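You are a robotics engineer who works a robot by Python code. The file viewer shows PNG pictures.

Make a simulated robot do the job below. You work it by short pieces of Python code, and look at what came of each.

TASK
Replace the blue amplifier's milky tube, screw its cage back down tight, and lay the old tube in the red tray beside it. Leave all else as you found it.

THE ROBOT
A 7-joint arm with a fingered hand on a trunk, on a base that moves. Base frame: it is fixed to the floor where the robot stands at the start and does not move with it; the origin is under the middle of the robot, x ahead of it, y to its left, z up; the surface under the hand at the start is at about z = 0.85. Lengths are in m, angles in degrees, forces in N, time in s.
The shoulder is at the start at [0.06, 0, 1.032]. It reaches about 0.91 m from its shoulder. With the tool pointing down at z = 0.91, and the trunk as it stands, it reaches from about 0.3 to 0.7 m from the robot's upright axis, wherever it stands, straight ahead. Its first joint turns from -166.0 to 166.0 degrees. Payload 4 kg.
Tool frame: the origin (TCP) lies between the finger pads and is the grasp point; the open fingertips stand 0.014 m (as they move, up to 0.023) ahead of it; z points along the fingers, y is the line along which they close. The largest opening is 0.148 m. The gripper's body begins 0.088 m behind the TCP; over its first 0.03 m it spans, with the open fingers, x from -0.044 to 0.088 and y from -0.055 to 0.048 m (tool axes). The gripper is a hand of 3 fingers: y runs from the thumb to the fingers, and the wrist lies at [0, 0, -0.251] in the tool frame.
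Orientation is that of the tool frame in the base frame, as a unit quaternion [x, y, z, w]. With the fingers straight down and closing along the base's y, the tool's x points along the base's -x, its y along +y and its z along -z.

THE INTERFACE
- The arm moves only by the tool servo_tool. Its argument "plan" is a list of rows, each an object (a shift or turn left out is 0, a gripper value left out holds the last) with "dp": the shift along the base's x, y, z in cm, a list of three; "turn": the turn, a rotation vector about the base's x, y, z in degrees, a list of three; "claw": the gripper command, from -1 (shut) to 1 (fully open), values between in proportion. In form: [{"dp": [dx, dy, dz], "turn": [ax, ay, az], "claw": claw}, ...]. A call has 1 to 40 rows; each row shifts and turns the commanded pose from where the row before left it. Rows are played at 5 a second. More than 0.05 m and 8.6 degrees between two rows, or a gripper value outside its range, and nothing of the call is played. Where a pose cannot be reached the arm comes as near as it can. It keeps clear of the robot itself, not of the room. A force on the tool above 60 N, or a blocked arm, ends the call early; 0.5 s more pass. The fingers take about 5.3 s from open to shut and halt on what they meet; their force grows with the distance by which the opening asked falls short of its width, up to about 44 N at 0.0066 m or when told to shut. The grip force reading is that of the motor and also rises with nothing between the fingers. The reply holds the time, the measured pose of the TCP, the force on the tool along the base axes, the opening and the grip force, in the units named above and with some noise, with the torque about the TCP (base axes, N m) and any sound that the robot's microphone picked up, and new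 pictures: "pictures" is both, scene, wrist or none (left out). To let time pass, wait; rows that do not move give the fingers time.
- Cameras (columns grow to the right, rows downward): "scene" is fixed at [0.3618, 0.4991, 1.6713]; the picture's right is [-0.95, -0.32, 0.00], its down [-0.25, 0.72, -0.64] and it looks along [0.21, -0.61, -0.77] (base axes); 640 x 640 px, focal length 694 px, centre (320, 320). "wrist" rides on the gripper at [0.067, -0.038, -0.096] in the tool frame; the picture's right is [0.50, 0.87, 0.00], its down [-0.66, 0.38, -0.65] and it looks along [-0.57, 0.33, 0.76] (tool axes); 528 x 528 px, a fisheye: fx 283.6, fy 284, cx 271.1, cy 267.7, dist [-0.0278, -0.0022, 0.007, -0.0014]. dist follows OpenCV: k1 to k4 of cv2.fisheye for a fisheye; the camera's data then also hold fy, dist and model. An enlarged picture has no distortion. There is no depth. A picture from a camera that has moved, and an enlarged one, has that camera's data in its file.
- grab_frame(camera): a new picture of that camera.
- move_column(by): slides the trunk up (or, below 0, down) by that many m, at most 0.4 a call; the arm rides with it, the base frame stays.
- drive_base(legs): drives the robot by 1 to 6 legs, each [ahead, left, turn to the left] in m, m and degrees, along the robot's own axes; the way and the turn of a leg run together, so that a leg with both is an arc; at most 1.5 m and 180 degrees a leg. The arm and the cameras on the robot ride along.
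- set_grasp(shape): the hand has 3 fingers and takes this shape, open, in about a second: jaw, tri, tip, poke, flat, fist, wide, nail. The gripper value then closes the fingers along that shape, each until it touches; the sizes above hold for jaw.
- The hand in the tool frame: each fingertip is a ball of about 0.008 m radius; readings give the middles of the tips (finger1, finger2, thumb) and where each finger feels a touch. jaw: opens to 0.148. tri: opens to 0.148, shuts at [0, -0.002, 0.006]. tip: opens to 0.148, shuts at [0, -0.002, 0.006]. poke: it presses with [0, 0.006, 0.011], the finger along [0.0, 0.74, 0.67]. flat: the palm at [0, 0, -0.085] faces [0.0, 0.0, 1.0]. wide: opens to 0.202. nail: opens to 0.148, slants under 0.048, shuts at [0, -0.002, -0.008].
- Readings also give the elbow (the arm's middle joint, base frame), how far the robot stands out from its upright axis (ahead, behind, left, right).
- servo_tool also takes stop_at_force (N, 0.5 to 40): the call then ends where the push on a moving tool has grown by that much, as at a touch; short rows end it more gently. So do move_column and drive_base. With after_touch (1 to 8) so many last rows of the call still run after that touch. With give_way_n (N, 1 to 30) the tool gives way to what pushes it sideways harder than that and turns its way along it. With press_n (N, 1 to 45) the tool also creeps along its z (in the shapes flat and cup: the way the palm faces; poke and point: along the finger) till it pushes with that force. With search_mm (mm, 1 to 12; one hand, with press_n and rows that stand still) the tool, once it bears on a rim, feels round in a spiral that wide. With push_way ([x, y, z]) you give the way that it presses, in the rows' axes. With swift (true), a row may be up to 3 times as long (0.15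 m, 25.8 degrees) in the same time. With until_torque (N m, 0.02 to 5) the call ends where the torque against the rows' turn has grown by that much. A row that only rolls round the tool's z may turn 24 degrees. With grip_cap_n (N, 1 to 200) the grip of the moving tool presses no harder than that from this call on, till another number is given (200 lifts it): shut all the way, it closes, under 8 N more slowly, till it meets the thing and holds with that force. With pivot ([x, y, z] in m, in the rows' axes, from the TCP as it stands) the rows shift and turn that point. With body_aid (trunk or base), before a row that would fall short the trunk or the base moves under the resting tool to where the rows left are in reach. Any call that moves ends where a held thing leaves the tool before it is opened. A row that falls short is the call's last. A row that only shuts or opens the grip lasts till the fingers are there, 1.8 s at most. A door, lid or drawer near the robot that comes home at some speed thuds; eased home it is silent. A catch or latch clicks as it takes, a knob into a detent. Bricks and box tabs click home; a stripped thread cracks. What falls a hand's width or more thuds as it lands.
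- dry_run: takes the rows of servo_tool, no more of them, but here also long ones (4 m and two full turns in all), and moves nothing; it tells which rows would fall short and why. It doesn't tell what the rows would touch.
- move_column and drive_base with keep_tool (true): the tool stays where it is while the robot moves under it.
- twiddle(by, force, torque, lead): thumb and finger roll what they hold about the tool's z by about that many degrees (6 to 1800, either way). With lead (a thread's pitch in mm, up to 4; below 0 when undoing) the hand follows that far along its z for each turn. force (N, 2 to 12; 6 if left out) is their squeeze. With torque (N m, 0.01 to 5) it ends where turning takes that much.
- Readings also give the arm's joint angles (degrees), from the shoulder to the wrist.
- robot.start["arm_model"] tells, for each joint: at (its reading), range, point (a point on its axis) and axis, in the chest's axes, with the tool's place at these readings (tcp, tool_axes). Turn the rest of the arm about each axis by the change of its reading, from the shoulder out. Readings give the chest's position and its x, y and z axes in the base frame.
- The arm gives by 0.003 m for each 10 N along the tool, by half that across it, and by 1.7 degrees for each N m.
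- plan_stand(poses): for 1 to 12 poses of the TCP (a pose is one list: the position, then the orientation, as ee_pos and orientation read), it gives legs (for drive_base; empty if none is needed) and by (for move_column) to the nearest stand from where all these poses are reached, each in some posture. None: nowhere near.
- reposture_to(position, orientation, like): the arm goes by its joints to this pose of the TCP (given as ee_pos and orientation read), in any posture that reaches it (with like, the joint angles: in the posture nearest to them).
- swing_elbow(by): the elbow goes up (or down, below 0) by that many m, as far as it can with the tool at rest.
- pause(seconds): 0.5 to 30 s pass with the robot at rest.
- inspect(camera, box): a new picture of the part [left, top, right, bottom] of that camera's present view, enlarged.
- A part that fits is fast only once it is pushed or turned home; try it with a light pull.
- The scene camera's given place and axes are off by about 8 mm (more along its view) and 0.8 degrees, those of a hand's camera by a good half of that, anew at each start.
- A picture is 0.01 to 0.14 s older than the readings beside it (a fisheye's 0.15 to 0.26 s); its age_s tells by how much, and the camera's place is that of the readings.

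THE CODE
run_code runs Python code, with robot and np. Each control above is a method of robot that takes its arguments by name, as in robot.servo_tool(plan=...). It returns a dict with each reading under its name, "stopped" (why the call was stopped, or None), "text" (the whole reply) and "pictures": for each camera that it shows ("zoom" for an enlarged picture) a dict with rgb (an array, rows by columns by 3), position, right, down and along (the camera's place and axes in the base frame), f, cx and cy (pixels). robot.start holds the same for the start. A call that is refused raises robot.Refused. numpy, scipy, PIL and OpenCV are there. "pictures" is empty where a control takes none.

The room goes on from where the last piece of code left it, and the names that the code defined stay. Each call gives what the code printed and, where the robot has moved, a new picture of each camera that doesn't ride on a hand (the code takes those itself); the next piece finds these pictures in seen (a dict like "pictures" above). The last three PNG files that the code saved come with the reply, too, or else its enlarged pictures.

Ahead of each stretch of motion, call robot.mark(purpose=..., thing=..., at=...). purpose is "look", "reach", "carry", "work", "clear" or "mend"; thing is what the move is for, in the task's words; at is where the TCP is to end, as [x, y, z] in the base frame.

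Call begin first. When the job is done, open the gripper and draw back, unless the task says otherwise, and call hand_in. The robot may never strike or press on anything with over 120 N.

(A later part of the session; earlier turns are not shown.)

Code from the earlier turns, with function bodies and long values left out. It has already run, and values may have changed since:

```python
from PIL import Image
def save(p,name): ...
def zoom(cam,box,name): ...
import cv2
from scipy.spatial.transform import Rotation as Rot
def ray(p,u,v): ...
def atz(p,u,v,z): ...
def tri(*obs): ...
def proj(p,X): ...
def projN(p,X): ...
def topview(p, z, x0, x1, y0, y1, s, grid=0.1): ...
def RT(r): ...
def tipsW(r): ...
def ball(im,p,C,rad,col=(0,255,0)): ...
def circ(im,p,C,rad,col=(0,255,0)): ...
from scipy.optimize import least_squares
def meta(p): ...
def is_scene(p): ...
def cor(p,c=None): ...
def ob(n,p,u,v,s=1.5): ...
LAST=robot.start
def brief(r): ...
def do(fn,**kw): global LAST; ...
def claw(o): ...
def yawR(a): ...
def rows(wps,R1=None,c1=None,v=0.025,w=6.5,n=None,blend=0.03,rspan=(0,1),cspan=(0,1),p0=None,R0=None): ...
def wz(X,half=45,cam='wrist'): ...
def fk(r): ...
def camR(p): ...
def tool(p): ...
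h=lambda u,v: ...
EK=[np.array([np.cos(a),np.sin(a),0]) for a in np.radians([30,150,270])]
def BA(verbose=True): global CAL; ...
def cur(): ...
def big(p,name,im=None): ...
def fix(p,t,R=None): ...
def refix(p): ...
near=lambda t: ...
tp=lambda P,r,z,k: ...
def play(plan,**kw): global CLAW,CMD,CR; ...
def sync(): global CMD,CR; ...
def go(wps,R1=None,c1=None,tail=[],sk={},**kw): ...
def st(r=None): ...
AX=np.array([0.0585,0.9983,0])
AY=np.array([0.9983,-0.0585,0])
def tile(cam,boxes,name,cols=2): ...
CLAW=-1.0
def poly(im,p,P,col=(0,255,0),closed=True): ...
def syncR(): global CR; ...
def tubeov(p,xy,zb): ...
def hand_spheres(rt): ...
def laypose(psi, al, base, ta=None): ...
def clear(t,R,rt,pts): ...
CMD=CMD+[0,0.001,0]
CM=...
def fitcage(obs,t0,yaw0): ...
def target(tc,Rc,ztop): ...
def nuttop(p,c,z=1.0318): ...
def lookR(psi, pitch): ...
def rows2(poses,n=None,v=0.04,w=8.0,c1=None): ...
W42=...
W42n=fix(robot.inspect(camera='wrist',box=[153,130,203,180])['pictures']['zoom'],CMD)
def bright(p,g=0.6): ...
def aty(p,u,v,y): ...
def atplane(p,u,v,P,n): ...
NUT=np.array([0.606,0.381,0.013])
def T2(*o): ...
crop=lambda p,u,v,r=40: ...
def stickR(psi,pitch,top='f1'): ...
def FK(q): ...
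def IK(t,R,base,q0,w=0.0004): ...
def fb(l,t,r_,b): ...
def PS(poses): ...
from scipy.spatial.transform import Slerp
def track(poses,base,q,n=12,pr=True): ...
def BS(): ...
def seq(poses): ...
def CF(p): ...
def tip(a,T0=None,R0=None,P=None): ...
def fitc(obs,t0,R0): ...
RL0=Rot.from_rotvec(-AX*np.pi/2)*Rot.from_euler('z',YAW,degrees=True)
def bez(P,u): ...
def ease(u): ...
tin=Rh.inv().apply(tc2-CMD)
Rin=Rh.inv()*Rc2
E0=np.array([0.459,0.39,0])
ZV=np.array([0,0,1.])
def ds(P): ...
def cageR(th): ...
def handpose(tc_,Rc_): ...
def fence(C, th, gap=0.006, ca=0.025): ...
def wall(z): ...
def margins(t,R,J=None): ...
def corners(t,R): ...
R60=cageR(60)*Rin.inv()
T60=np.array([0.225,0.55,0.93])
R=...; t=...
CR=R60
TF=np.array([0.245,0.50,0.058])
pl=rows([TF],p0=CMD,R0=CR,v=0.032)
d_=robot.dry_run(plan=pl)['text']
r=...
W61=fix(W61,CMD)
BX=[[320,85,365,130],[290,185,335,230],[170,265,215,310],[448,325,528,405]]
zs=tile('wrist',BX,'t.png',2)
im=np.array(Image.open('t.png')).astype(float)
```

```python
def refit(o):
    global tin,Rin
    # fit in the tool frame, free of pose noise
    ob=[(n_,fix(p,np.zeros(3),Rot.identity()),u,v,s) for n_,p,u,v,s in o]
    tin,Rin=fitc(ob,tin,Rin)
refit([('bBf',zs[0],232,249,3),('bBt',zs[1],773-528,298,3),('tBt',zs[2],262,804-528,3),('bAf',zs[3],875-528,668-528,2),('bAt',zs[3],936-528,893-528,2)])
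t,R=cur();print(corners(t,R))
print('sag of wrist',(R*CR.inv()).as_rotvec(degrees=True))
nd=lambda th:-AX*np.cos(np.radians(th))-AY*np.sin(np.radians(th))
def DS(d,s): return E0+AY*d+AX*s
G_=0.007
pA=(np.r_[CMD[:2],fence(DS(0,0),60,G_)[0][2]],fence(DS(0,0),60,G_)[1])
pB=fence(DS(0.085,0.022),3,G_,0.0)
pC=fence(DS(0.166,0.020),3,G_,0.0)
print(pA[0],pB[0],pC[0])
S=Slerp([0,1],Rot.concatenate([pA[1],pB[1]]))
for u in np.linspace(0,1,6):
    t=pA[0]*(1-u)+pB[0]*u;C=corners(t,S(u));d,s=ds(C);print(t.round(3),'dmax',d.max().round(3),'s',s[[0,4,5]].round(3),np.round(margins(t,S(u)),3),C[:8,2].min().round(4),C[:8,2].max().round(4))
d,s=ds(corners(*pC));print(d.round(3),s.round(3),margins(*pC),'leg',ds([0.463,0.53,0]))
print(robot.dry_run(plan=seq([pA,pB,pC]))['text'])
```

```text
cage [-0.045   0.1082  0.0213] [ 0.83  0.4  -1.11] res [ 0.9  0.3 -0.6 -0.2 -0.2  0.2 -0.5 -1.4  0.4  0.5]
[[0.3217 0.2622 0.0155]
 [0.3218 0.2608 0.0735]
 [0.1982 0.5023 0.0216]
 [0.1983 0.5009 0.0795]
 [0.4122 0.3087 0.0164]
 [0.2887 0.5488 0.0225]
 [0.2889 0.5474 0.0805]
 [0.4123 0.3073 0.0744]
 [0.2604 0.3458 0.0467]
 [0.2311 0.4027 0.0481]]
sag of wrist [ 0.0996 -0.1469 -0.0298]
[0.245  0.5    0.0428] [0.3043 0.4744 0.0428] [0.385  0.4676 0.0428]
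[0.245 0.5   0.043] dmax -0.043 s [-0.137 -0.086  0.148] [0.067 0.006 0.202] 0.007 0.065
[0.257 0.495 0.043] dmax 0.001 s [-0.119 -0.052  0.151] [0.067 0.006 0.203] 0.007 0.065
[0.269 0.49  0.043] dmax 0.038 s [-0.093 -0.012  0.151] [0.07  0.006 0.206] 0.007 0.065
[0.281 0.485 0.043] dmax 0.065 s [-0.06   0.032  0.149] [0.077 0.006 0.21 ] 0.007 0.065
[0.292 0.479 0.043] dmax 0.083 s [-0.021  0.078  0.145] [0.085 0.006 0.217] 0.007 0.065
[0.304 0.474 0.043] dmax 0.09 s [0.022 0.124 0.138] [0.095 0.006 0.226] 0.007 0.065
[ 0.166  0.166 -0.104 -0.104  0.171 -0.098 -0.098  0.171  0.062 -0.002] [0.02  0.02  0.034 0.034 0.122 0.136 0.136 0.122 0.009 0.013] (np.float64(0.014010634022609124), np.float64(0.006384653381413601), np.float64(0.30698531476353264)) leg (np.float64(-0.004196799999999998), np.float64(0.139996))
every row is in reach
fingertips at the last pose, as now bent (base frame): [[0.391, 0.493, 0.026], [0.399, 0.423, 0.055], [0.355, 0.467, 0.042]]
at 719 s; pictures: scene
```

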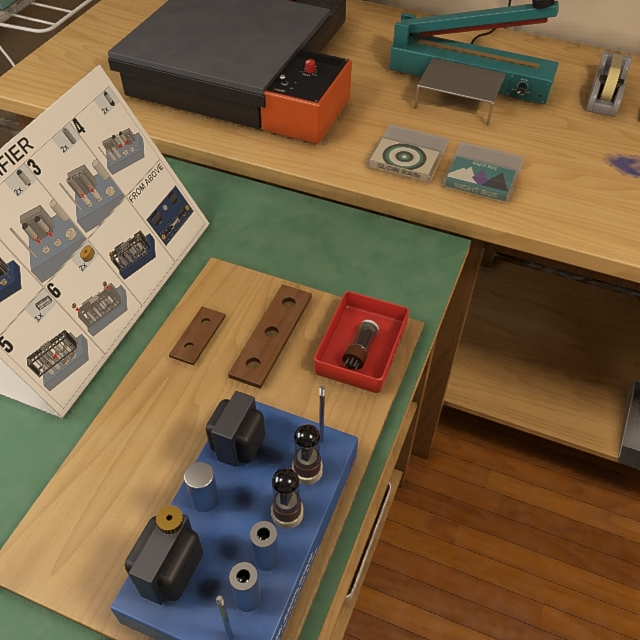

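```python
G_=0.005
pB=fence(DS(0.095,0.022),0,G_,0.0);pA=(np.r_[CMD[:2]+[0.003,-0.003],pB[0][2]],fence(DS(0,0),55,G_)[1])
robot.mark(purpose='mend',thing='dropped cage nut: slide the cage in beside it',at=fence(DS(0.166,0.022),0,G_,0.0)[0].tolist())
r=play(rows2([pA,pB],v=0.006,w=3.5),stop_at_force=5);st()
W62=robot.grab_frame(camera='wrist')['pictures']['wrist'];im=bright(W62);W62=fix(W62,CMD);im=np.ascontiguousarray(im);ball(im,cor(W62),np.array(NUT),0.02);big(W62,'w.png',im)
print(proj(cor(W62),np.array(NUT)))
zq=wz(np.array(NUT),40);Image.fromarray((255*(zq['rgb']/255)**0.5).astype('uint8')).save('z.png')
```

```text
time: 724.1; ee_pos: [0.3098, 0.4592, 0.0401]; wrist_force: [0.0, 0.8, -3.9]; wrist_torque: [0.02, 0.32, 0.03]; opening: 0.0587; finger_force: 39.7; fingertips: [[0.0301, 0.0063, 0.002], [-0.0453, 0.0139, 0.0075], [0.0, -0.0291, 0.0026]]; touch: [[0.0444, 0.0222, -0.0481], [-0.0463, 0.0184, -0.003], [-0.0004, -0.0234, 0.0032]]; joint angles: [-26.0, 93.8, 0.4, 74.1, -42.6, 35.2, 63.3]; joints allow a turn about the tool's z of: [170.0, -250.0]
  cam [0.3096 0.4612 0.0402] fk [0.3098 0.4604 0.0392] CMD [0.311  0.4611 0.0408] rot [-23.88 -17.85 -85.93] chest z 0.6306
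[438.3921 365.1416]
at 724 s; pictures: scene, w.png, z.png
```

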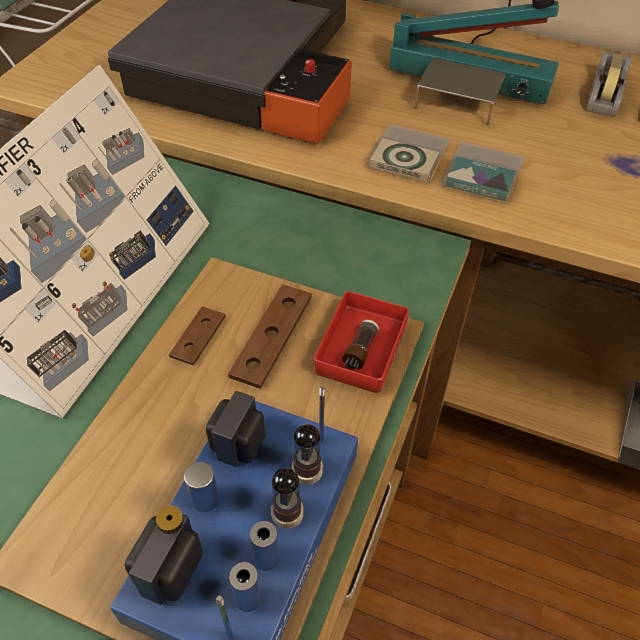

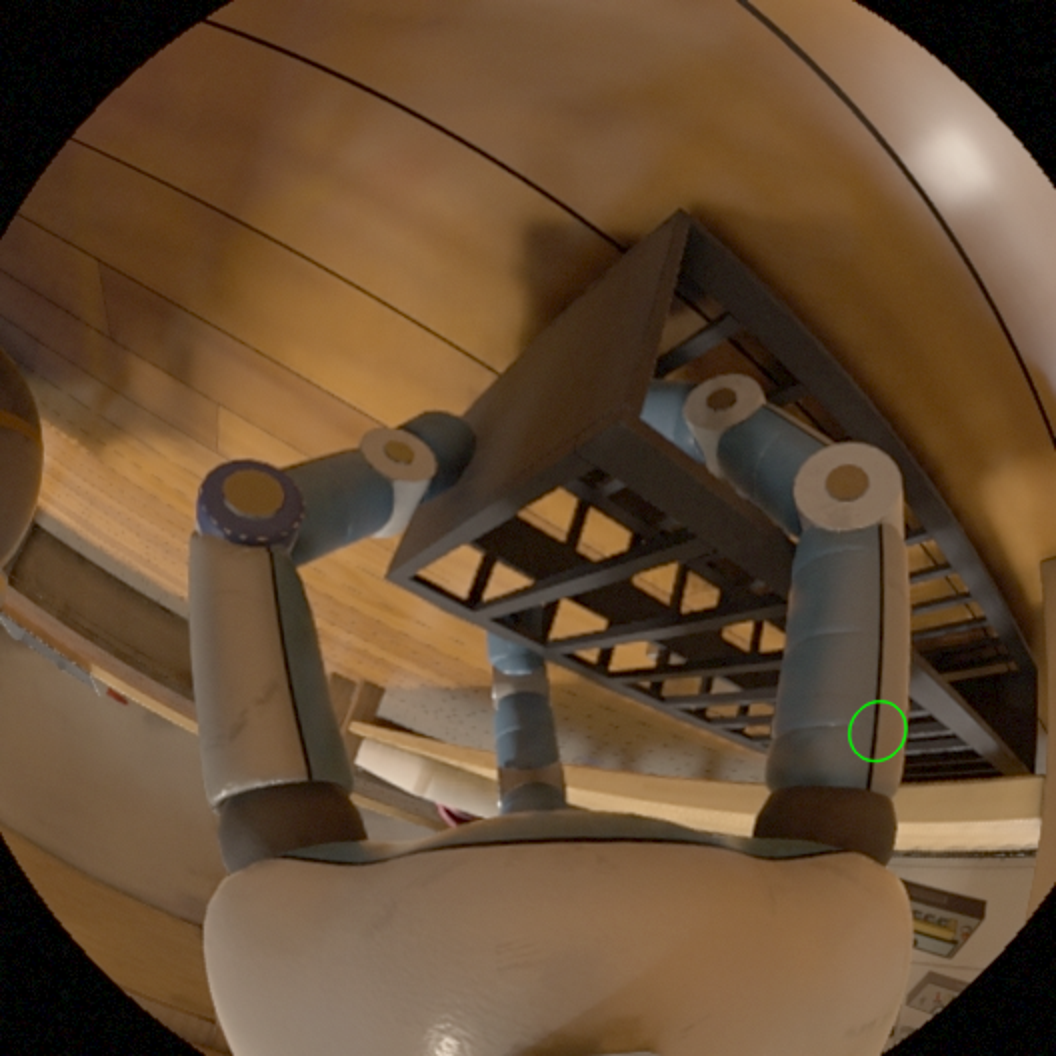

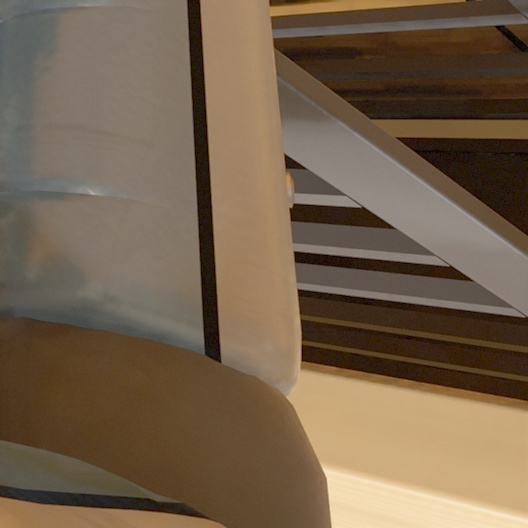

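```python
zl=robot.inspect(camera='wrist',box=[438,260,528,350])['pictures']['zoom']
zl2=robot.inspect(camera='wrist',box=[438,350,528,440])['pictures']['zoom']
zn=robot.inspect(camera='scene',box=[149,498,189,538])['pictures']['zoom']
g_=lambda a:(255*(a/255)**0.55).astype('uint8')
Image.fromarray(np.vstack([np.hstack([g_(zl['rgb']),g_(zl2['rgb'])]),np.hstack([g_(W42n['rgb']),cv2.resize(zn['rgb'],(528,528))])])).save('t.png')
print({k_:W42n[k_] for k_ in ('f','cx','cy')},proj(cor(W42n),np.array(NUT)))
for X in ([0.463,0.53,0],[0.504,0.528,0]): print(proj(CF(zl),np.array(X)))
```

```text
{'f': 1969.7, 'cx': 998.8, 'cy': 1149.8} [284.2112 284.3072]
[393.5499 166.0682]
[466.0723 250.7792]
at 724 s; pictures: t.png
```

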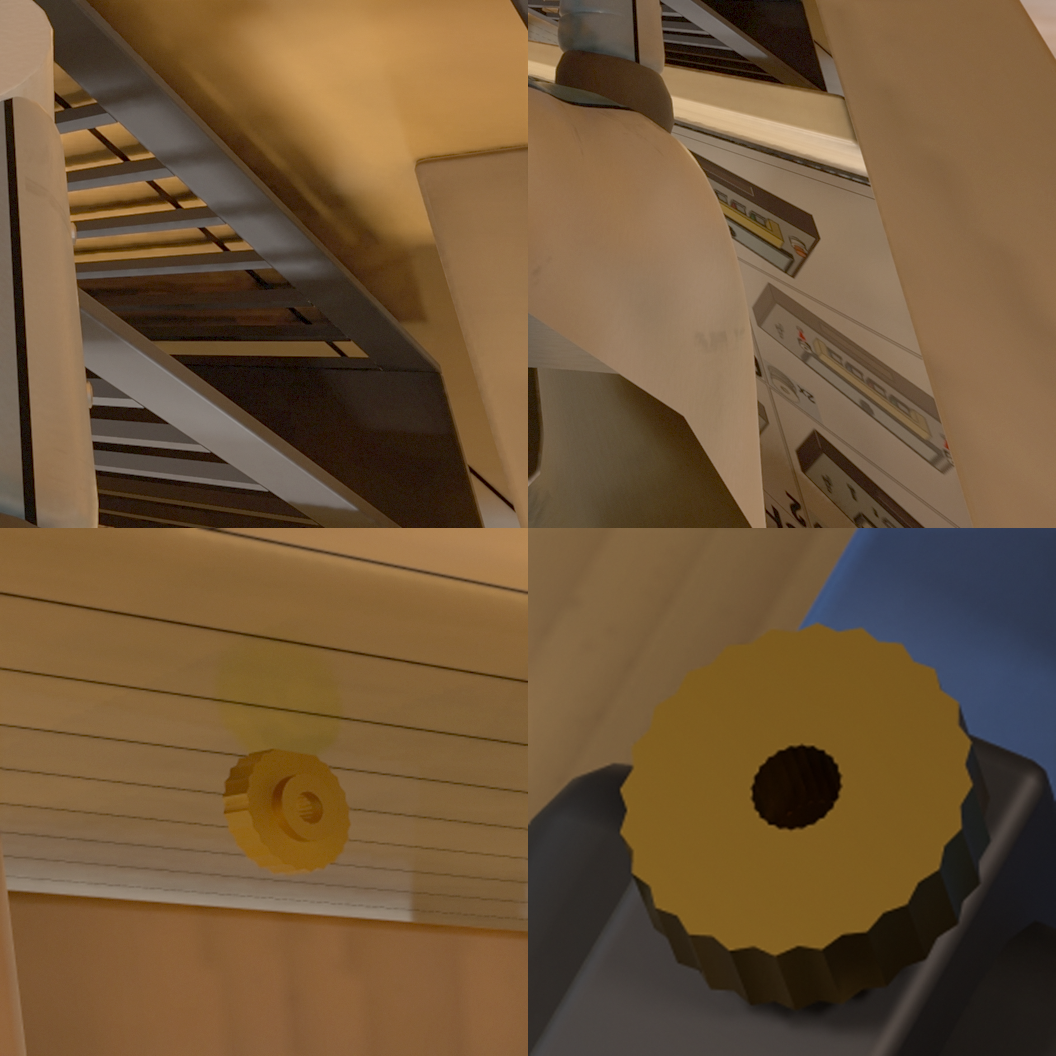

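```python
k2=640/528
P=np.array([atz(cor(zn),(u-528)*k2,(v-528)*k2,0.995)[:2] for u,v in [(621,835),(620,790),(633,745),(692,667),(775,629),(819,624),(862,629),(932,668),(958,698),(973,737),(973,779),(962,825),(904,906),(819,947),(773,952),(692,932),(634,876)]])
s_=least_squares(lambda x:np.linalg.norm(P-x[:2],axis=1)-x[2],[*P.mean(0),0.013]);print('nut B',s_.x,np.abs(s_.fun).max());RN=s_.x[2];PBn=s_.x[:2]
leg=atz(CF(zl),415,160,0);print('leg',leg,ds(leg))
q=cor(W42n)
im=cv2.resize(g_(W42n['rgb'])[200:370,200:370],(1020,1020),interpolation=cv2.INTER_CUBIC)
ax=np.array([np.cos(np.radians(78)),np.sin(np.radians(78)),0]);e1=np.cross(ax,ZV);tt_=np.linspace(0,2*np.pi,80)
for off,rad in ((0.005,RN),(-0.005,RN),(0.008,0.0065)):
    X=np.array(NUT)+ax*off+rad*(np.outer(np.cos(tt_),e1)+np.outer(np.sin(tt_),ZV));uv=(projN(q,X)-200+0.5)*6
    cv2.polylines(im,[np.round(uv).astype(np.int32)],True,(0,255,0),1,cv2.LINE_AA)
Image.fromarray(im).save('t.png');print(NUT)
```

```text
nut B [0.5925 0.2561 0.0134] 0.00019519778705117362
leg [0.4619 0.5331 0.    ] (np.float64(-0.005492320317173476), np.float64(0.14303071758275576))
[0.606 0.381 0.013]
at 724 s; pictures: t.png
```

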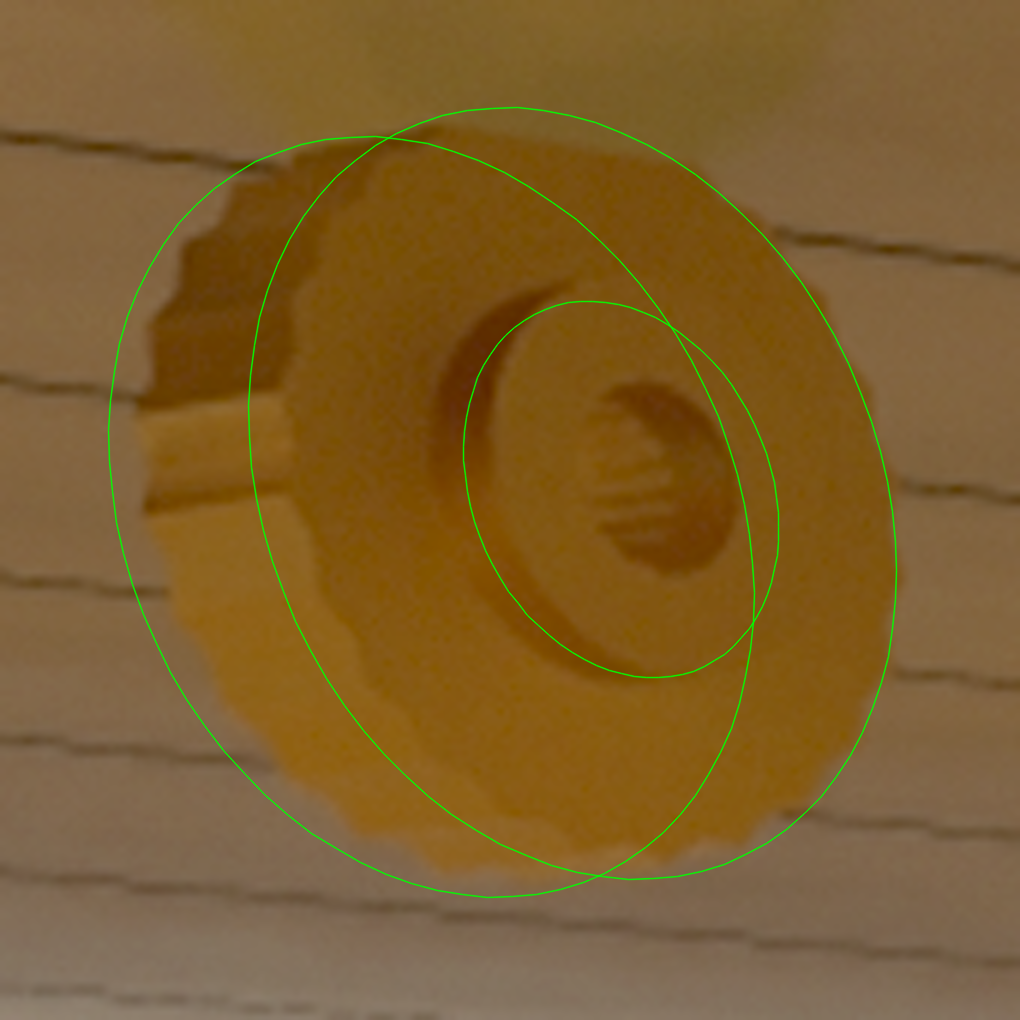

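```python
nearT=np.array([(770,222),(830,300),(876,385),(897,475),(906,572),(889,657),(862,735),(815,800),(750,842),(672,864),(280,392),(293,487)])/6+199.5
farT=np.array([(135,410),(143,513),(170,612),(213,700),(275,772),(355,835),(440,872),(150,320),(183,243),(232,185)])/6+199.5
def f(x):
    ax=np.array([np.cos(x[3]),np.sin(x[3]),0]);e1=np.cross(ax,ZV);a=x[4]+np.arange(24)*np.pi/12;out=[]
    for off,O in ((x[5],nearT),(-x[5],farT)):
        uv=projN(q,x[:3]+ax*off+RN*(np.outer(np.cos(a),e1)+np.outer(np.sin(a),ZV)));D=O[:,None]-uv[None];out.append(D[np.arange(len(O)),np.linalg.norm(D,axis=2).argmin(1)].ravel())
    return np.concatenate(out)
x0=q['position']+(np.array(NUT)-q['position'])*1.035+[0.0005,0,0]
best=min((least_squares(f,np.r_[x0,np.radians(az),ph,0.005],x_scale=[.001,.001,.001,.03,.03,.001]) for ph in np.arange(6)*np.pi/72 for az in (72,76)),key=lambda s:s.cost)
print(best.x,np.degrees(best.x[3]),np.abs(best.fun).max(),best.cost,ds(best.x[:3]))
c42=cor(W42);print('leg in that picture',atz(c42,*h(222,240),0),atz(c42,*h(292,240),0),atz(c42,*h(211,250),0))
```

```text
[0.611  0.3686 0.0108 1.3434 0.1321 0.0054] 76.96978485668471 1.298019398117276 8.656016923988656 (np.float64(0.1529648103778248), np.float64(-0.012450607068567612))
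leg in that picture [0.4646 0.5701 0.    ] [0.503  0.5685 0.    ] [0.4605 0.5497 0.    ]
at 724 s; pictures: none, as the robot has not moved
```

```python
S_=[]
for e,tipp,dj,kn in zip(EK,LAST['fingertips'],[(0.046,0.02,-0.012),(-0.056,0.023,-0.013),(0,-0.045,-0.013)],[(0.053,0.028,-0.046),(-0.056,0.028,-0.046),(0,-0.054,-0.045)]):
    ch=[[*tipp,0.009],[*dj,0.012],[*kn,0.014],[*(0.035*np.array([kn[0],kn[1]])/np.hypot(kn[0],kn[1])),-0.088,0.013]]
    for a,b in zip(ch[:-1],ch[1:]):
        for u in np.linspace(0,1,5): S_.append(np.array(a)*(1-u)+np.array(b)*u)
HS=np.array(S_+[[0,0,-0.118,0.048],[0,0,-0.15,0.038],[0,0,-0.18,0.036],[0,0,-0.21,0.038],[0,0,-0.251,0.042],[0.076,-0.044,-0.108,0.024]])
def margins(t,R,J=None):
    C=t+R.apply(HS[:,:3]);rad=HS[:,3]
    if J is not None:
        u=np.linspace(0,1,8)[:,None];C=np.vstack([C,J[5]*(1-u)+J[3]*u]);rad=np.r_[rad,np.linspace(0.038,0.055,8)]
    d,s=ds(C);m=wall(C[:,2]+rad)-d-rad;return m.min(),m.argmin(),(C[:,0]-rad)[C[:,2]<0.33].min()
q_=np.array(LAST['joint angles']);N=DS(0.152,-0.008);path=[]
while ds(N)[0]>-0.085:
    for th in np.arange(60,-1,-0.25):
        t,R=fence(N-nd(th)*0.008,th,0.003,0.022)
        if margins(t,R)[0]>0.008: break
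    path.append((N.copy(),th,t,R));N=N+nd(th)*0.01
for N,th,t,R in path[::3]+path[-1:]:
    q_,e,J=IK(t,R,BS(),q_,w=0.002);print(N.round(3),th,t.round(3),q_.round(0),round(e,2),np.round(margins(t,R,J),3),J[3].round(2))
q=CF(zl2);print('shelf lower edge',[ds(atz(q,u-528,v,0.074)) for u,v in ((670,69),(843,96))],[ds(atz(q,u-528,v,0.09)) for u,v in ((676,101),(858,146))])
```

```text
[0.61  0.373 0.   ] 5.25 [0.395 0.455 0.039] [-18. 103.   6.  45. -37.  52.  49.] 0.0 [ 0.009 49.     0.332] [0.23 0.48 0.52]
[0.606 0.343 0.   ] 6.25 [0.392 0.429 0.039] [-16. 102.   4.  50. -38.  49.  49.] 0.0 [ 0.008 49.     0.329] [0.24 0.47 0.53]
[0.6   0.314 0.   ] 7.25 [0.388 0.403 0.039] [-14. 100.   3.  53. -38.  46.  50.] 0.0 [ 0.009 49.     0.326] [0.25 0.46 0.54]
[0.595 0.284 0.   ] 8.5 [0.385 0.378 0.039] [-11.  99.   2.  56. -39.  44.  50.] 0.0 [ 0.009 49.     0.322] [0.25 0.45 0.54]
[0.588 0.255 0.   ] 10.0 [0.381 0.354 0.039] [ -9.  98.   1.  58. -39.  43.  50.] 0.0 [ 0.008 49.     0.319] [0.25 0.43 0.55]
[0.581 0.226 0.   ] 11.5 [0.376 0.33  0.039] [ -7.  98.   0.  60. -39.  41.  49.] 0.0 [ 0.008 49.     0.315] [0.26 0.42 0.55]
[0.573 0.197 0.   ] 13.25 [0.371 0.308 0.039] [ -4.  98.  -1.  61. -39.  40.  49.] 0.0 [ 0.008 49.     0.312] [0.26 0.41 0.55]
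[0.564 0.168 0.   ] 15.25 [0.367 0.286 0.039] [ -2.  97.  -1.  62. -39.  39.  49.] 0.0 [ 0.008 49.     0.308] [0.26 0.39 0.55]
[0.554 0.14  0.   ] 17.25 [0.361 0.265 0.039] [  0.  97.  -2.  63. -39.  38.  49.] 0.0 [ 0.009 49.     0.303] [0.26 0.38 0.55]
[0.543 0.112 0.   ] 19.75 [0.356 0.245 0.039] [  3.  97.  -2.  62. -38.  38.  48.] 0.0 [ 0.008 49.     0.299] [0.26 0.36 0.55]
[0.531 0.085 0.   ] 22.5 [0.35  0.226 0.039] [  5.  97.  -2.  62. -38.  38.  48.] 0.0 [ 0.008 49.     0.295] [0.26 0.35 0.55]
[0.518 0.058 0.   ] 25.25 [0.343 0.208 0.039] [  8.  97.  -2.  62. -37.  39.  47.] 0.0 [ 0.009 49.     0.291] [0.26 0.34 0.55]
[0.503 0.032 0.   ] 28.5 [0.337 0.192 0.039] [ 10.  98.  -2.  61. -36.  39.  47.] 0.0 [ 0.008 49.     0.287] [0.25 0.32 0.55]
[0.487 0.007 0.   ] 31.75 [0.33  0.176 0.039] [ 12.  98.  -2.  60. -35.  40.  47.] 0.0 [ 0.009 49.     0.282] [0.25 0.31 0.55]
[ 0.469 -0.017  0.   ] 35.5 [0.324 0.161 0.039] [ 15.  99.  -2.  58. -34.  41.  47.] 0.0 [ 0.008 49.     0.279] [0.25 0.3  0.54]
[ 0.45 -0.04  0.  ] 39.5 [0.318 0.148 0.039] [ 17.  99.  -2.  56. -32.  43.  47.] 0.0 [ 0.008 49.     0.274] [0.24 0.28 0.54]
[ 0.429 -0.062  0.   ] 43.75 [0.311 0.136 0.039] [ 19. 100.  -2.  54. -31.  45.  47.] 0.0 [ 0.008 49.     0.27 ] [0.24 0.27 0.54]
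[ 0.406 -0.082  0.   ] 48.25 [0.304 0.124 0.039] [ 22. 101.  -1.  52. -29.  47.  48.] 0.0 [ 0.008 49.     0.266] [0.23 0.26 0.53]
[ 0.382 -0.1    0.   ] 53.0 [0.298 0.114 0.039] [ 24. 102.  -1.  50. -28.  49.  49.] 0.0 [ 0.009 49.     0.263] [0.22 0.25 0.53]
[ 0.357 -0.116  0.   ] 58.25 [0.292 0.105 0.039] [ 26. 103.  -0.  46. -26.  52.  50.] 0.0 [ 0.008 49.     0.255] [0.22 0.24 0.52]
[ 0.348 -0.12   0.   ] 60.0 [0.29  0.102 0.039] [ 27. 103.  -0.  45. -26.  52.  50.] 0.0 [ 0.008 49.     0.252] [0.22 0.24 0.52]
shelf lower edge [(np.float64(0.012256853878443863), np.float64(0.08248541687857106)), (np.float64(-0.0008139469743015209), np.float64(0.14194273496516868))] [(np.float64(-0.0006539676134422538), np.float64(0.08948719107376651)), (np.float64(-0.009659793596025899), np.float64(0.14330200973948568))]
at 724 s; pictures: none, as the robot has not moved
```

```python
pC=fence(DS(0.178,0.022),0,0.005,0.0);print(margins(*pC))
r=play(rows2([pC],v=0.012),stop_at_force=4);st()
if not r['stopped']:
    robot.mark(purpose='mend',thing='dropped cage nut: sweep it out from under the shelf',at=path[-1][2].tolist())
    pl=rows2([(t+[0,0,0.002],R) for _,_,t,R in path],n=38)
    d_=robot.dry_run(plan=pl)['text'];print(d_)
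    if d_.startswith('every'):
        r=play(pl,stop_at_force=6);st()
W63=robot.grab_frame(camera='wrist')['pictures']['wrist'];big(W63,'w.png',bright(W63));W63=fix(W63,CMD)
```

```text
(np.float64(0.017812728895492222), np.int64(45), np.float64(0.3273246231194031))
time: 728.9; ee_pos: [0.3937, 0.4563, 0.04]; wrist_force: [0.2, -0.7, -2.5]; wrist_torque: [0.01, 0.31, 0.0]; opening: 0.0587; finger_force: 40.5; fingertips: [[0.0301, 0.0063, 0.002], [-0.0453, 0.0139, 0.0075], [0.0, -0.0291, 0.0026]]; touch: [[0.0428, 0.0229, -0.0478], [-0.0454, 0.0182, -0.0024], [-0.0009, -0.024, 0.0032]]; joint angles: [-19.4, 101.7, 4.6, 49.2, -39.3, 49.0, 47.6]; joints allow a turn about the tool's z of: [150.0, -230.0]
  cam [0.3944 0.4571 0.0386] fk [0.3934 0.4562 0.0381] CMD [0.3939 0.4562 0.0408] rot [-23.72 -17.7  -85.89] chest z 0.6306
every row is in reach
fingertips at the last pose, as now bent (base frame): [[0.314, 0.112, 0.024], [0.261, 0.068, 0.053], [0.273, 0.127, 0.039]]
time: 745.1; ee_pos: [0.2911, 0.1036, 0.0391]; wrist_force: [-0.7, -0.5, -3.9]; wrist_torque: [0.32, 0.14, 0.02]; opening: 0.0599; finger_force: 40.2; fingertips: [[0.0301, 0.0063, 0.002], [-0.0453, 0.0139, 0.0075], [0.0, -0.0291, 0.0026]]; touch: [[0.0444, 0.0241, -0.0485], [-0.0463, 0.0179, -0.0014], [-0.0014, -0.0237, 0.0024]]; joint angles: [26.8, 102.6, 0.6, 46.3, -26.8, 51.9, 50.7]; joints allow a turn about the tool's z of: [140.0, -230.0]
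  cam [0.2905 0.1053 0.0392] fk [0.2885 0.1025 0.0384] CMD [0.2902 0.1023 0.0408] rot [ -35.     -4.32 -144.18] chest z 0.6307
at 745 s; pictures: scene, w.png
```

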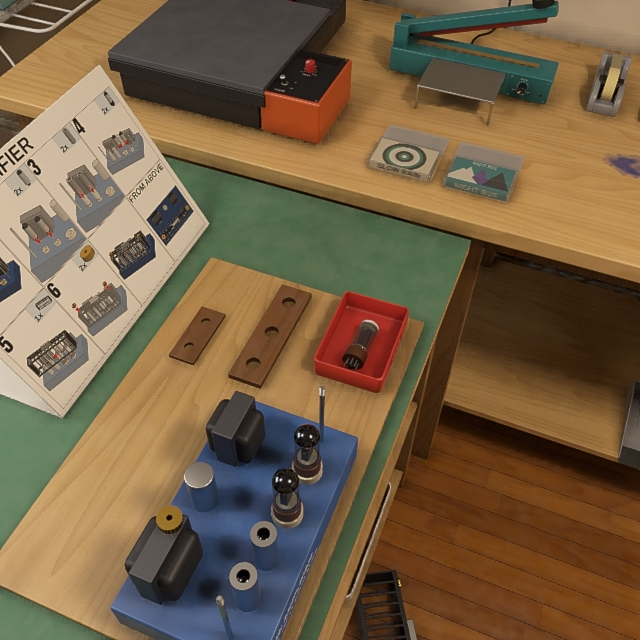

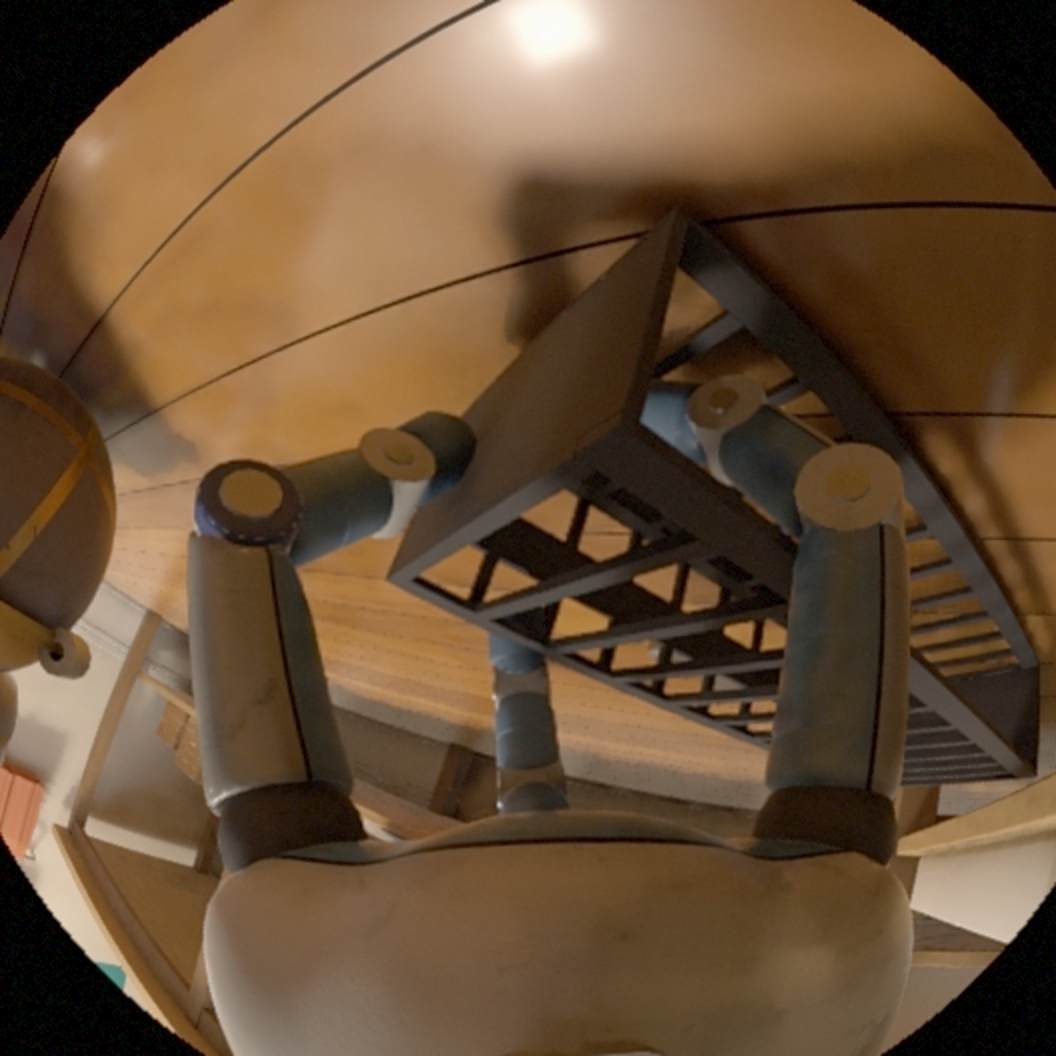

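```python
S63=robot.inspect(camera='scene',box=[365,550,435,620])['pictures']['zoom'];Image.fromarray(g_(S63['rgb'])).save('s.png')
print(corners(*cur()))
```

```text
[[ 0.3649 -0.1335  0.0033]
 [ 0.3645 -0.1337  0.0613]
 [ 0.2443  0.1081  0.0031]
 [ 0.2439  0.1079  0.0611]
 [ 0.456  -0.088   0.004 ]
 [ 0.3354  0.1535  0.0038]
 [ 0.335   0.1534  0.0618]
 [ 0.4556 -0.0882  0.062 ]
 [ 0.3044 -0.0486  0.0321]
 [ 0.2758  0.0087  0.032 ]]
at 745 s; pictures: s.png
```

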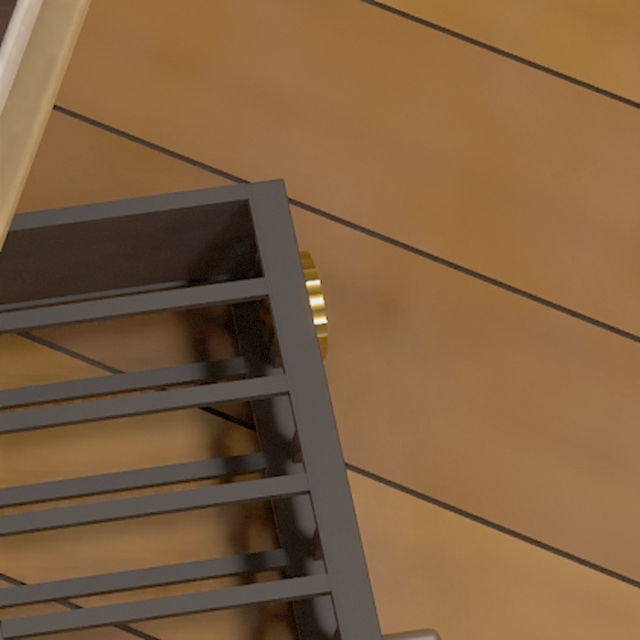

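```python
print('nut',atz(cor(S63),305,303,0.02))
ea=cageR(60).apply([0,1,0]);Rk=CR
p1=(CMD-nd(60)*0.012+[0,0,0.001],Rk);p2=(p1[0]+ea*0.075,Rk)
p3=(np.array([0.262,0.26,0.045]),cageR(80)*Rin.inv());p3b=(np.array([0.26,0.30,0.075]),cageR(86)*Rin.inv());p4=(np.array([0.26,0.60,0.535]),cageR(90)*Rin.inv())
for p_ in (p1,p2,p3,p3b,p4):
    C=corners(*p_);print(p_[0].round(3),ds(C)[0].max().round(3),C[:,0].min().round(3),C[:,1].min().round(3),np.round(margins(*p_),3))
pl=rows2([p1],n=4)+rows2([],n=1) if False else None
robot.mark(purpose='mend',thing='cage: take it back to the table',at=[0.5,0.62,0.9])
d_=robot.dry_run(plan=seq([p1,p2,p3,p3b,p4]))['text'];print(d_)
```

```text
nut [ 0.3563 -0.1189  0.02  ]
[0.301 0.108 0.042] 0.035 0.255 -0.131 [-0.002 49.     0.262]
[0.267 0.175 0.042] -0.002 0.221 -0.064 [ 0.036 49.     0.229]
[0.262 0.26  0.045] -0.086 0.215 0.01 [ 0.035 49.     0.212]
[0.26  0.3   0.075] -0.115 0.205 0.053 [ 0.038 49.     0.206]
Traceback (most recent call last):
  File "code126", line 6, in <module>
    C=corners(*p_);print(p_[0].round(3),ds(C)[0].max().round(3),C[:,0].min().round(3),C[:,1].min().round(3),np.round(margins(*p_),3))
                                                                                                                     ~~~~~~~^^^^^
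  File "code123", line 11, in margins
    d,s=ds(C);m=wall(C[:,2]+rad)-d-rad;return m.min(),m.argmin(),(C[:,0]-rad)[C[:,2]<0.33].min()
                                                                 ~~~~~~~~~~~~~~~~~~~~~~~~~~~~~^^
ValueError: zero-size array to reduction operation minimum which has no identity
at 745 s; pictures: none, as the robot has not moved
```

```python
def margins(t,R):
    C=t+R.apply(HS[:,:3]);rad=HS[:,3];d,s=ds(C);return (wall(C[:,2]+rad)-d-rad).min()
Rk=Rot.from_euler('z',2,degrees=True)*CR
p1=(CMD-nd(60)*0.001+[0,0,0.0005],Rk);p2=(p1[0]+ea*0.075,Rk)
for p_ in (p1,p2,p3,p3b,p4):
    C=corners(*p_);print(p_[0].round(3),ds(C)[0].max().round(3),C[:,0].min().round(3),C[:,1].min().round(3),np.round(margins(*p_),3))
robot.mark(purpose='mend',thing='cage: take it back to the table',at=[0.5,0.62,0.9])
d_=robot.dry_run(plan=seq([p1,p2,p3,p3b,p4]))['text'];print(d_)
def chain(*parts):
    global CMD,CR,CLAW
    sv=(CMD,CR,CLAW);out=[]
    for poses,kw in parts:
        out+=rows2(poses,**kw);CMD,CR=np.array(poses[-1][0],float),poses[-1][1]
        if kw.get('c1') is not None: CLAW=kw['c1']
    CMD,CR,CLAW=sv;return out
if d_.startswith('every'):
    r=play(chain(([p1],dict(n=4)),([p2],dict(n=7)),([p3,p3b,p4],dict(v=0.03,w=4.5,n=29))));st()
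S64=robot.inspect(camera='scene',box=[365,550,435,620])['pictures']['zoom'];Image.fromarray(g_(S64['rgb'])).save('s.png')
W64=robot.grab_frame(camera='wrist')['pictures']['wrist'];big(W64,'w.png');W64=fix(W64,CMD)
```

```text
[0.291 0.103 0.041] 0.032 0.245 -0.133 0.009
[0.257 0.17  0.041] -0.005 0.211 -0.066 0.047
[0.262 0.26  0.045] -0.086 0.215 0.01 0.035
[0.26  0.3   0.075] -0.115 0.205 0.053 0.038
[0.26  0.6   0.535] -0.149 0.195 0.35 0.024
every row is in reach
fingertips at the last pose, as now bent (base frame): [[0.286, 0.596, 0.519], [0.217, 0.585, 0.547], [0.257, 0.63, 0.534]]
time: 754.4; ee_pos: [0.2581, 0.5994, 0.5341]; wrist_force: [-0.2, 0.2, -2.5]; wrist_torque: [0.34, -0.07, -0.02]; opening: 0.0599; finger_force: 39.7; fingertips: [[0.0301, 0.0063, 0.002], [-0.0453, 0.0139, 0.0075], [0.0, -0.0291, 0.0026]]; touch: [[0.0438, 0.0241, -0.0484], [-0.0453, 0.0184, -0.0023], [-0.0008, -0.0233, 0.003]]; joint angles: [-9.8, 30.5, 21.1, 94.7, 4.9, 78.3, 115.2]; joints allow a turn about the tool's z of: [70.0, -340.0]
  cam [0.26   0.6009 0.5342] fk [0.2577 0.6003 0.5337] CMD [0.26  0.6   0.535] rot [ -40.47    5.57 -172.84] chest z 0.6317
at 754 s; pictures: scene, s.png, w.png
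```

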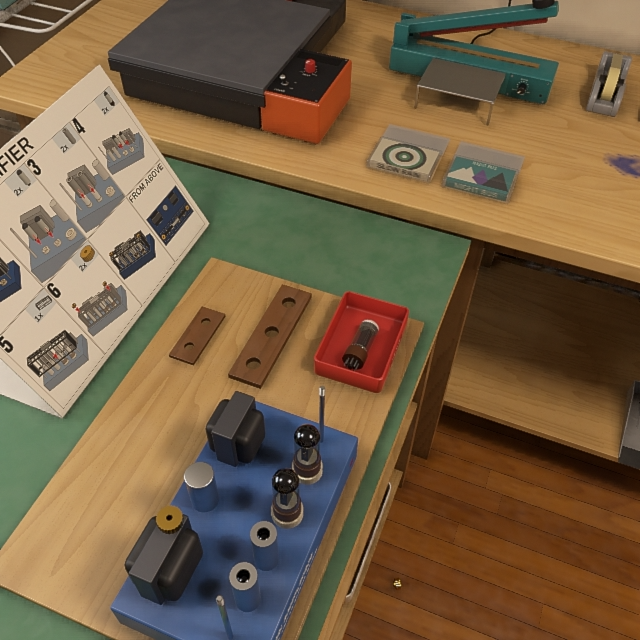

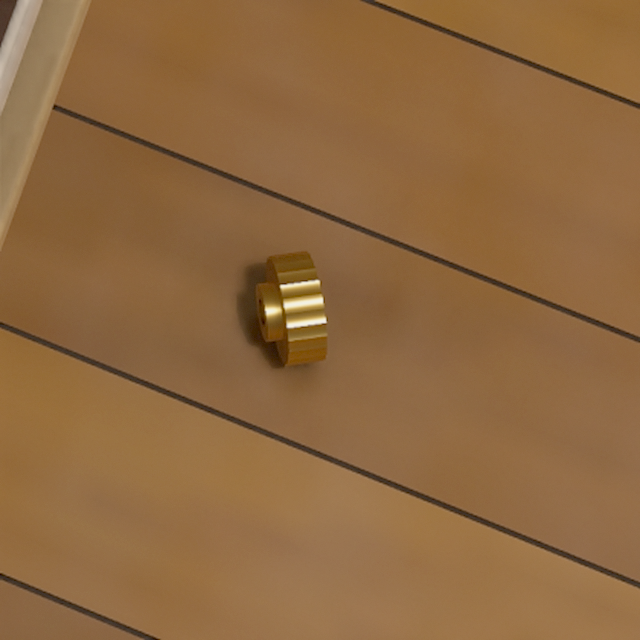

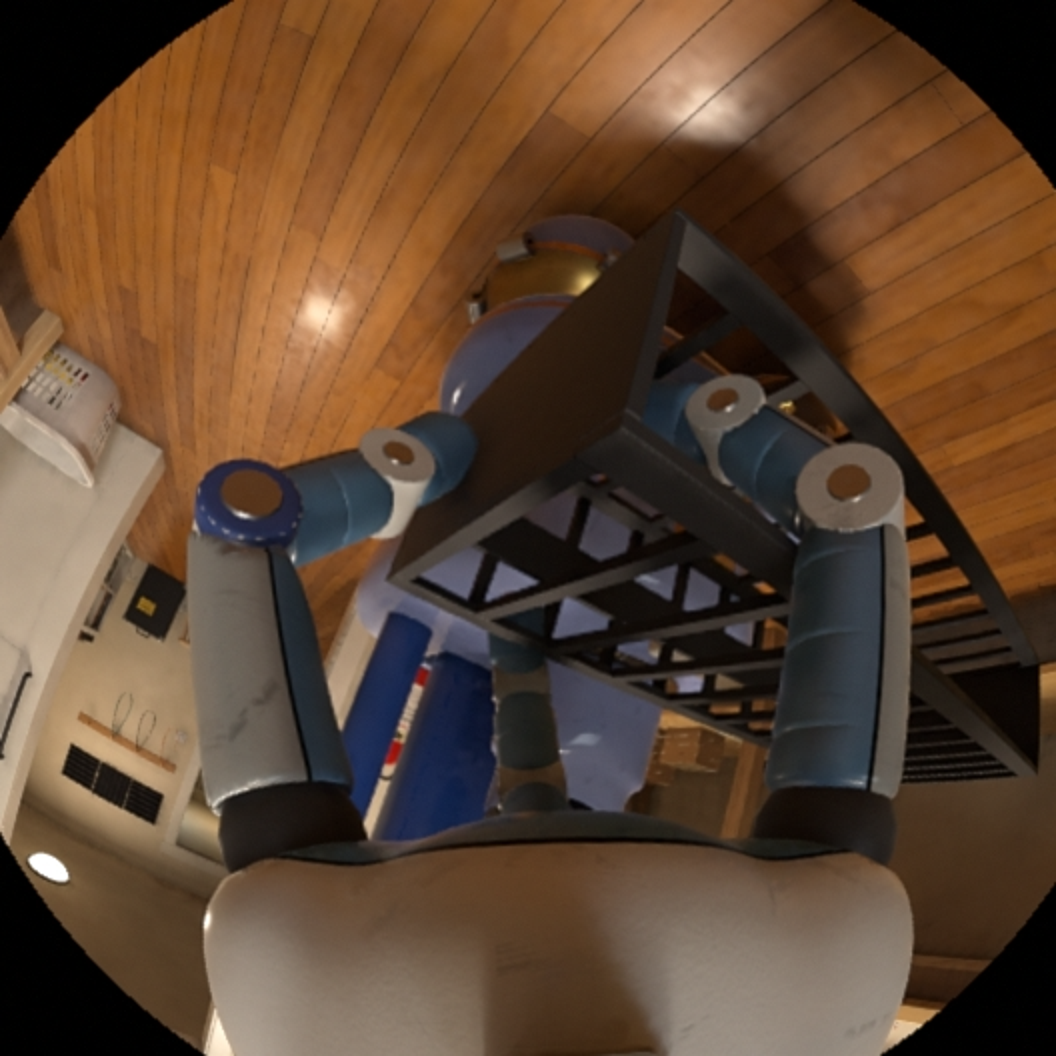

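```python
refit([('bBf',W64,*h(679,209),.7),('bBt',W64,*h(625,421),.7),('tBt',W64,*h(388,580),.7),('bAf',W64,*h(1038,663),.7),('bAt',W64,*h(1037,773),.7)])
r=do('move_column',by=0.4);print(r['stopped'])
r=do('drive_base',legs=[[0.105,-0.10,0]]);print(r['stopped'],r['robot x, y, heading']);syncR()
edge=np.array([0.450,0.511,0.850]);Rc3=Rot.from_rotvec(-AX*np.radians(8))*RL0;tc3=edge-Rc3.apply([-0.029,0,0])
tD,RDn=handpose(tc3,Rc3);print(tD,corners(tD,RDn))
pl=rows([[0.385,0.625,0.935],[tD[0],tD[1],0.935],tD+[0,0,0.012]],R1=RDn,p0=CMD,R0=CR,v=0.022,blend=0.04)
t,R=CMD.copy(),CR;mc=[]
for row in pl:
    t=t+np.array(row['dp'])/100;R=Rot.from_rotvec(row['turn'],degrees=True)*R;C=corners(t,R);mc.append(np.maximum(0.463-C[:,0],C[:,1]-0.35).min())
print(np.round(mc,3))
d_=robot.dry_run(plan=pl+[{'dp':[0,0,-1.5]}])['text'];print(d_)
if d_.startswith('every') and min(mc)>0.012:
    r=play(pl);st()
    W65=robot.grab_frame(camera='wrist')['pictures']['wrist'];big(W65,'w.png');W65=fix(W65,CMD)
```

```text
cage [-0.0442  0.1095  0.0233] [ 0.38 -0.33 -0.6 ] res [ 0.3  0.  -0.2 -0.2  0.2  0.4 -0.  -1.9 -0.5  1.7]
None
None [-0.0286, 0.2852, -0.4]
[0.4921 0.6216 0.8924] [[0.4421 0.3762 0.85  ]
 [0.434  0.3767 0.9074]
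 [0.4579 0.6458 0.85  ]
 [0.4498 0.6462 0.9074]
 [0.5427 0.3703 0.8642]
 [0.5585 0.6399 0.8642]
 [0.5505 0.6403 0.9216]
 [0.5347 0.3708 0.9216]
 [0.4283 0.4802 0.8765]
 [0.432  0.5441 0.8765]]
[0.055 0.053 0.05  0.046 0.041 0.036 0.027 0.02  0.023 0.022 0.021 0.021 0.02  0.02  0.02 ]
every row is in reach
fingertips at the last pose, as now bent (base frame): [[0.52, 0.616, 0.879], [0.448, 0.606, 0.897], [0.49, 0.65, 0.889]]
time: 765.3; ee_pos: [0.4931, 0.6212, 0.9048]; wrist_force: [-0.1, -0.2, -3.0]; wrist_torque: [0.28, -0.02, 0.0]; opening: 0.0599; finger_force: 40.2; fingertips: [[0.0301, 0.0063, 0.002], [-0.0453, 0.0139, 0.0075], [0.0, -0.0291, 0.0026]]; touch: [[0.0441, 0.024, -0.048], [-0.0447, 0.0182, -0.0021], [-0.0009, -0.0239, 0.0035]]; joint angles: [-25.8, 60.4, 17.0, 41.7, -2.1, 93.0, 123.7]; joints allow a turn about the tool's z of: [50.0, -310.0]
  cam [0.4943 0.6223 0.9049] fk [0.4925 0.6229 0.9043] CMD [0.4921 0.6216 0.9044] rot [ -28.67    4.08 -175.6 ] chest z 1.0318
at 765 s; pictures: scene, w.png
```

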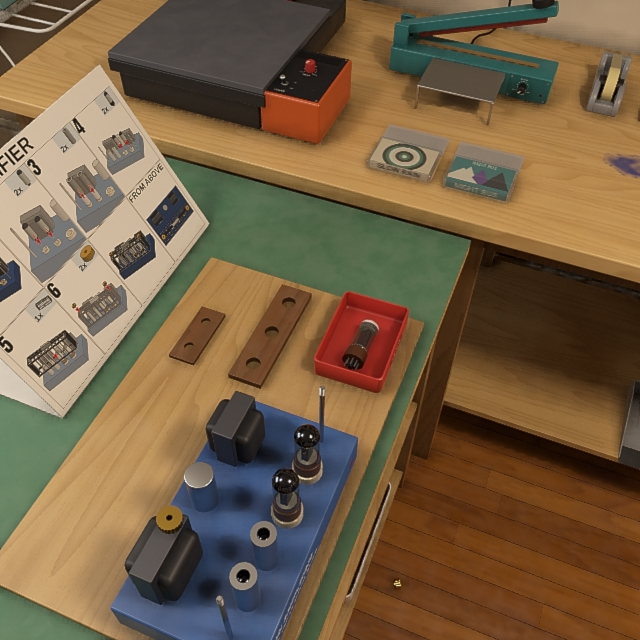

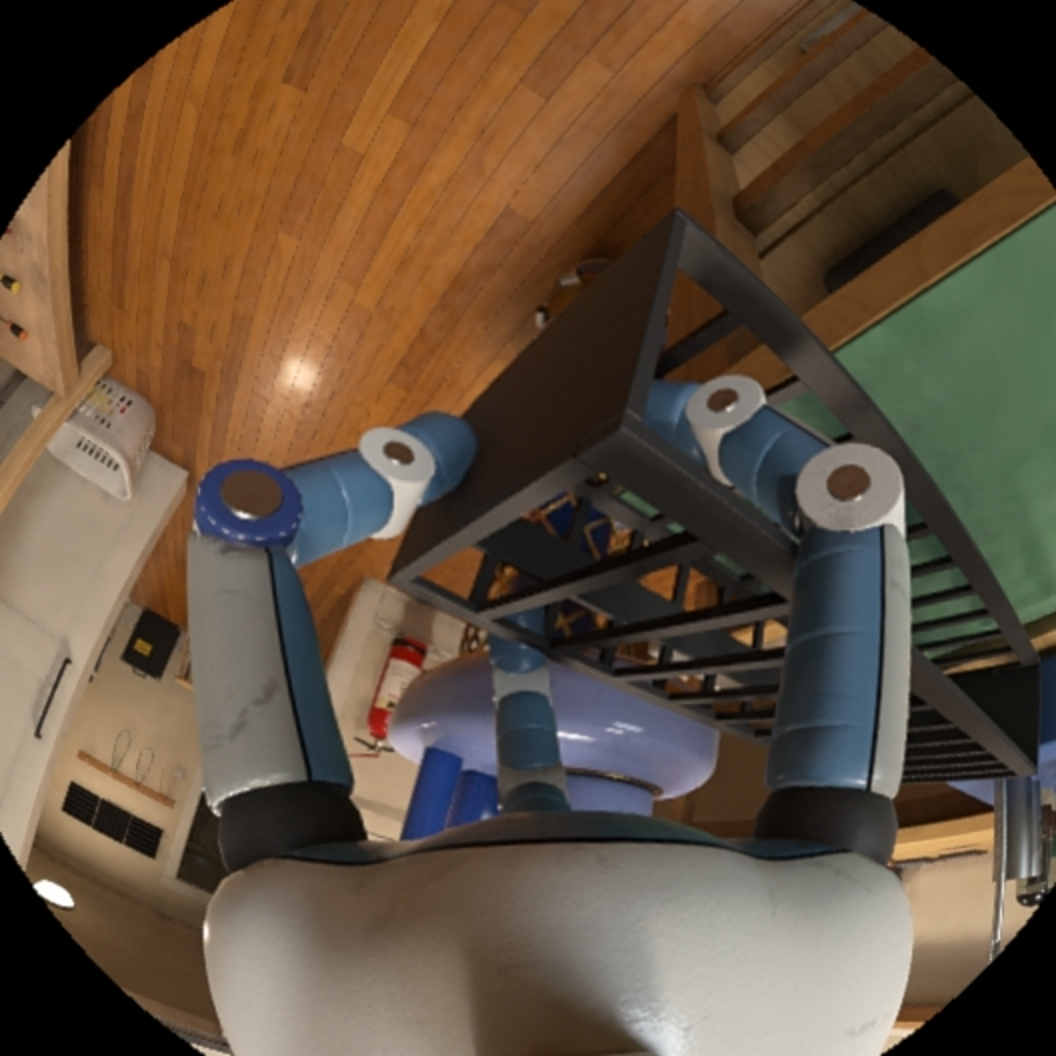

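```python
r=play([{'dp':[0,0,-0.3]}]*3+[{'dp':[0,0,-0.1]}]*6,stop_at_force=2.0);st()
r=play([{'claw':claw(0.085)},{'claw':claw(0.105)},{'claw':claw(0.125)},{'claw':1}]);st()
W66=robot.grab_frame(camera='wrist')['pictures']['wrist'];big(W66,'w.png');W66=fix(W66,CMD)
```

```text
time: 767.7; ee_pos: [0.4927, 0.6222, 0.8907]; wrist_force: [-0.7, 0.2, -2.6]; wrist_torque: [0.22, 0.03, 0.03]; opening: 0.0596; finger_force: 39.8; fingertips: [[0.0301, 0.0063, 0.002], [-0.0453, 0.0139, 0.0075], [0.0, -0.0291, 0.0026]]; touch: [[0.0448, 0.0237, -0.0485], [-0.0465, 0.0183, -0.0021], [-0.0005, -0.0241, 0.0031]]; joint angles: [-25.8, 60.8, 16.8, 43.5, -2.2, 90.8, 123.5]; joints allow a turn about the tool's z of: [50.0, -310.0]
  cam [0.4933 0.6232 0.8903] fk [0.4918 0.6236 0.8897] CMD [0.4921 0.6216 0.8894] rot [ -28.52    4.   -175.58] chest z 1.0318
time: 772.7; ee_pos: [0.4934, 0.6217, 0.8905]; wrist_force: [-1.1, -0.1, 0.5]; mean force: [-0.23, -0.23, -0.29]; wrist_torque: [-0.02, -0.01, -0.02]; opening: 0.1476; finger_force: 0.2; fingertips: [[0.0709, 0.0417, 0.0059], [-0.0707, 0.0408, 0.0059], [-0.0001, -0.0812, 0.0057]]; joint angles: [-25.7, 60.6, 16.7, 43.9, -2.2, 90.5, 123.5]; joints allow a turn about the tool's z of: [50.0, -310.0]
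  cam [0.4929 0.6226 0.8902] fk [0.4921 0.6224 0.8896] CMD [0.4921 0.6216 0.8894] rot [ -28.42    3.96 -175.59] chest z 1.0318
at 773 s; pictures: scene, w.png
```

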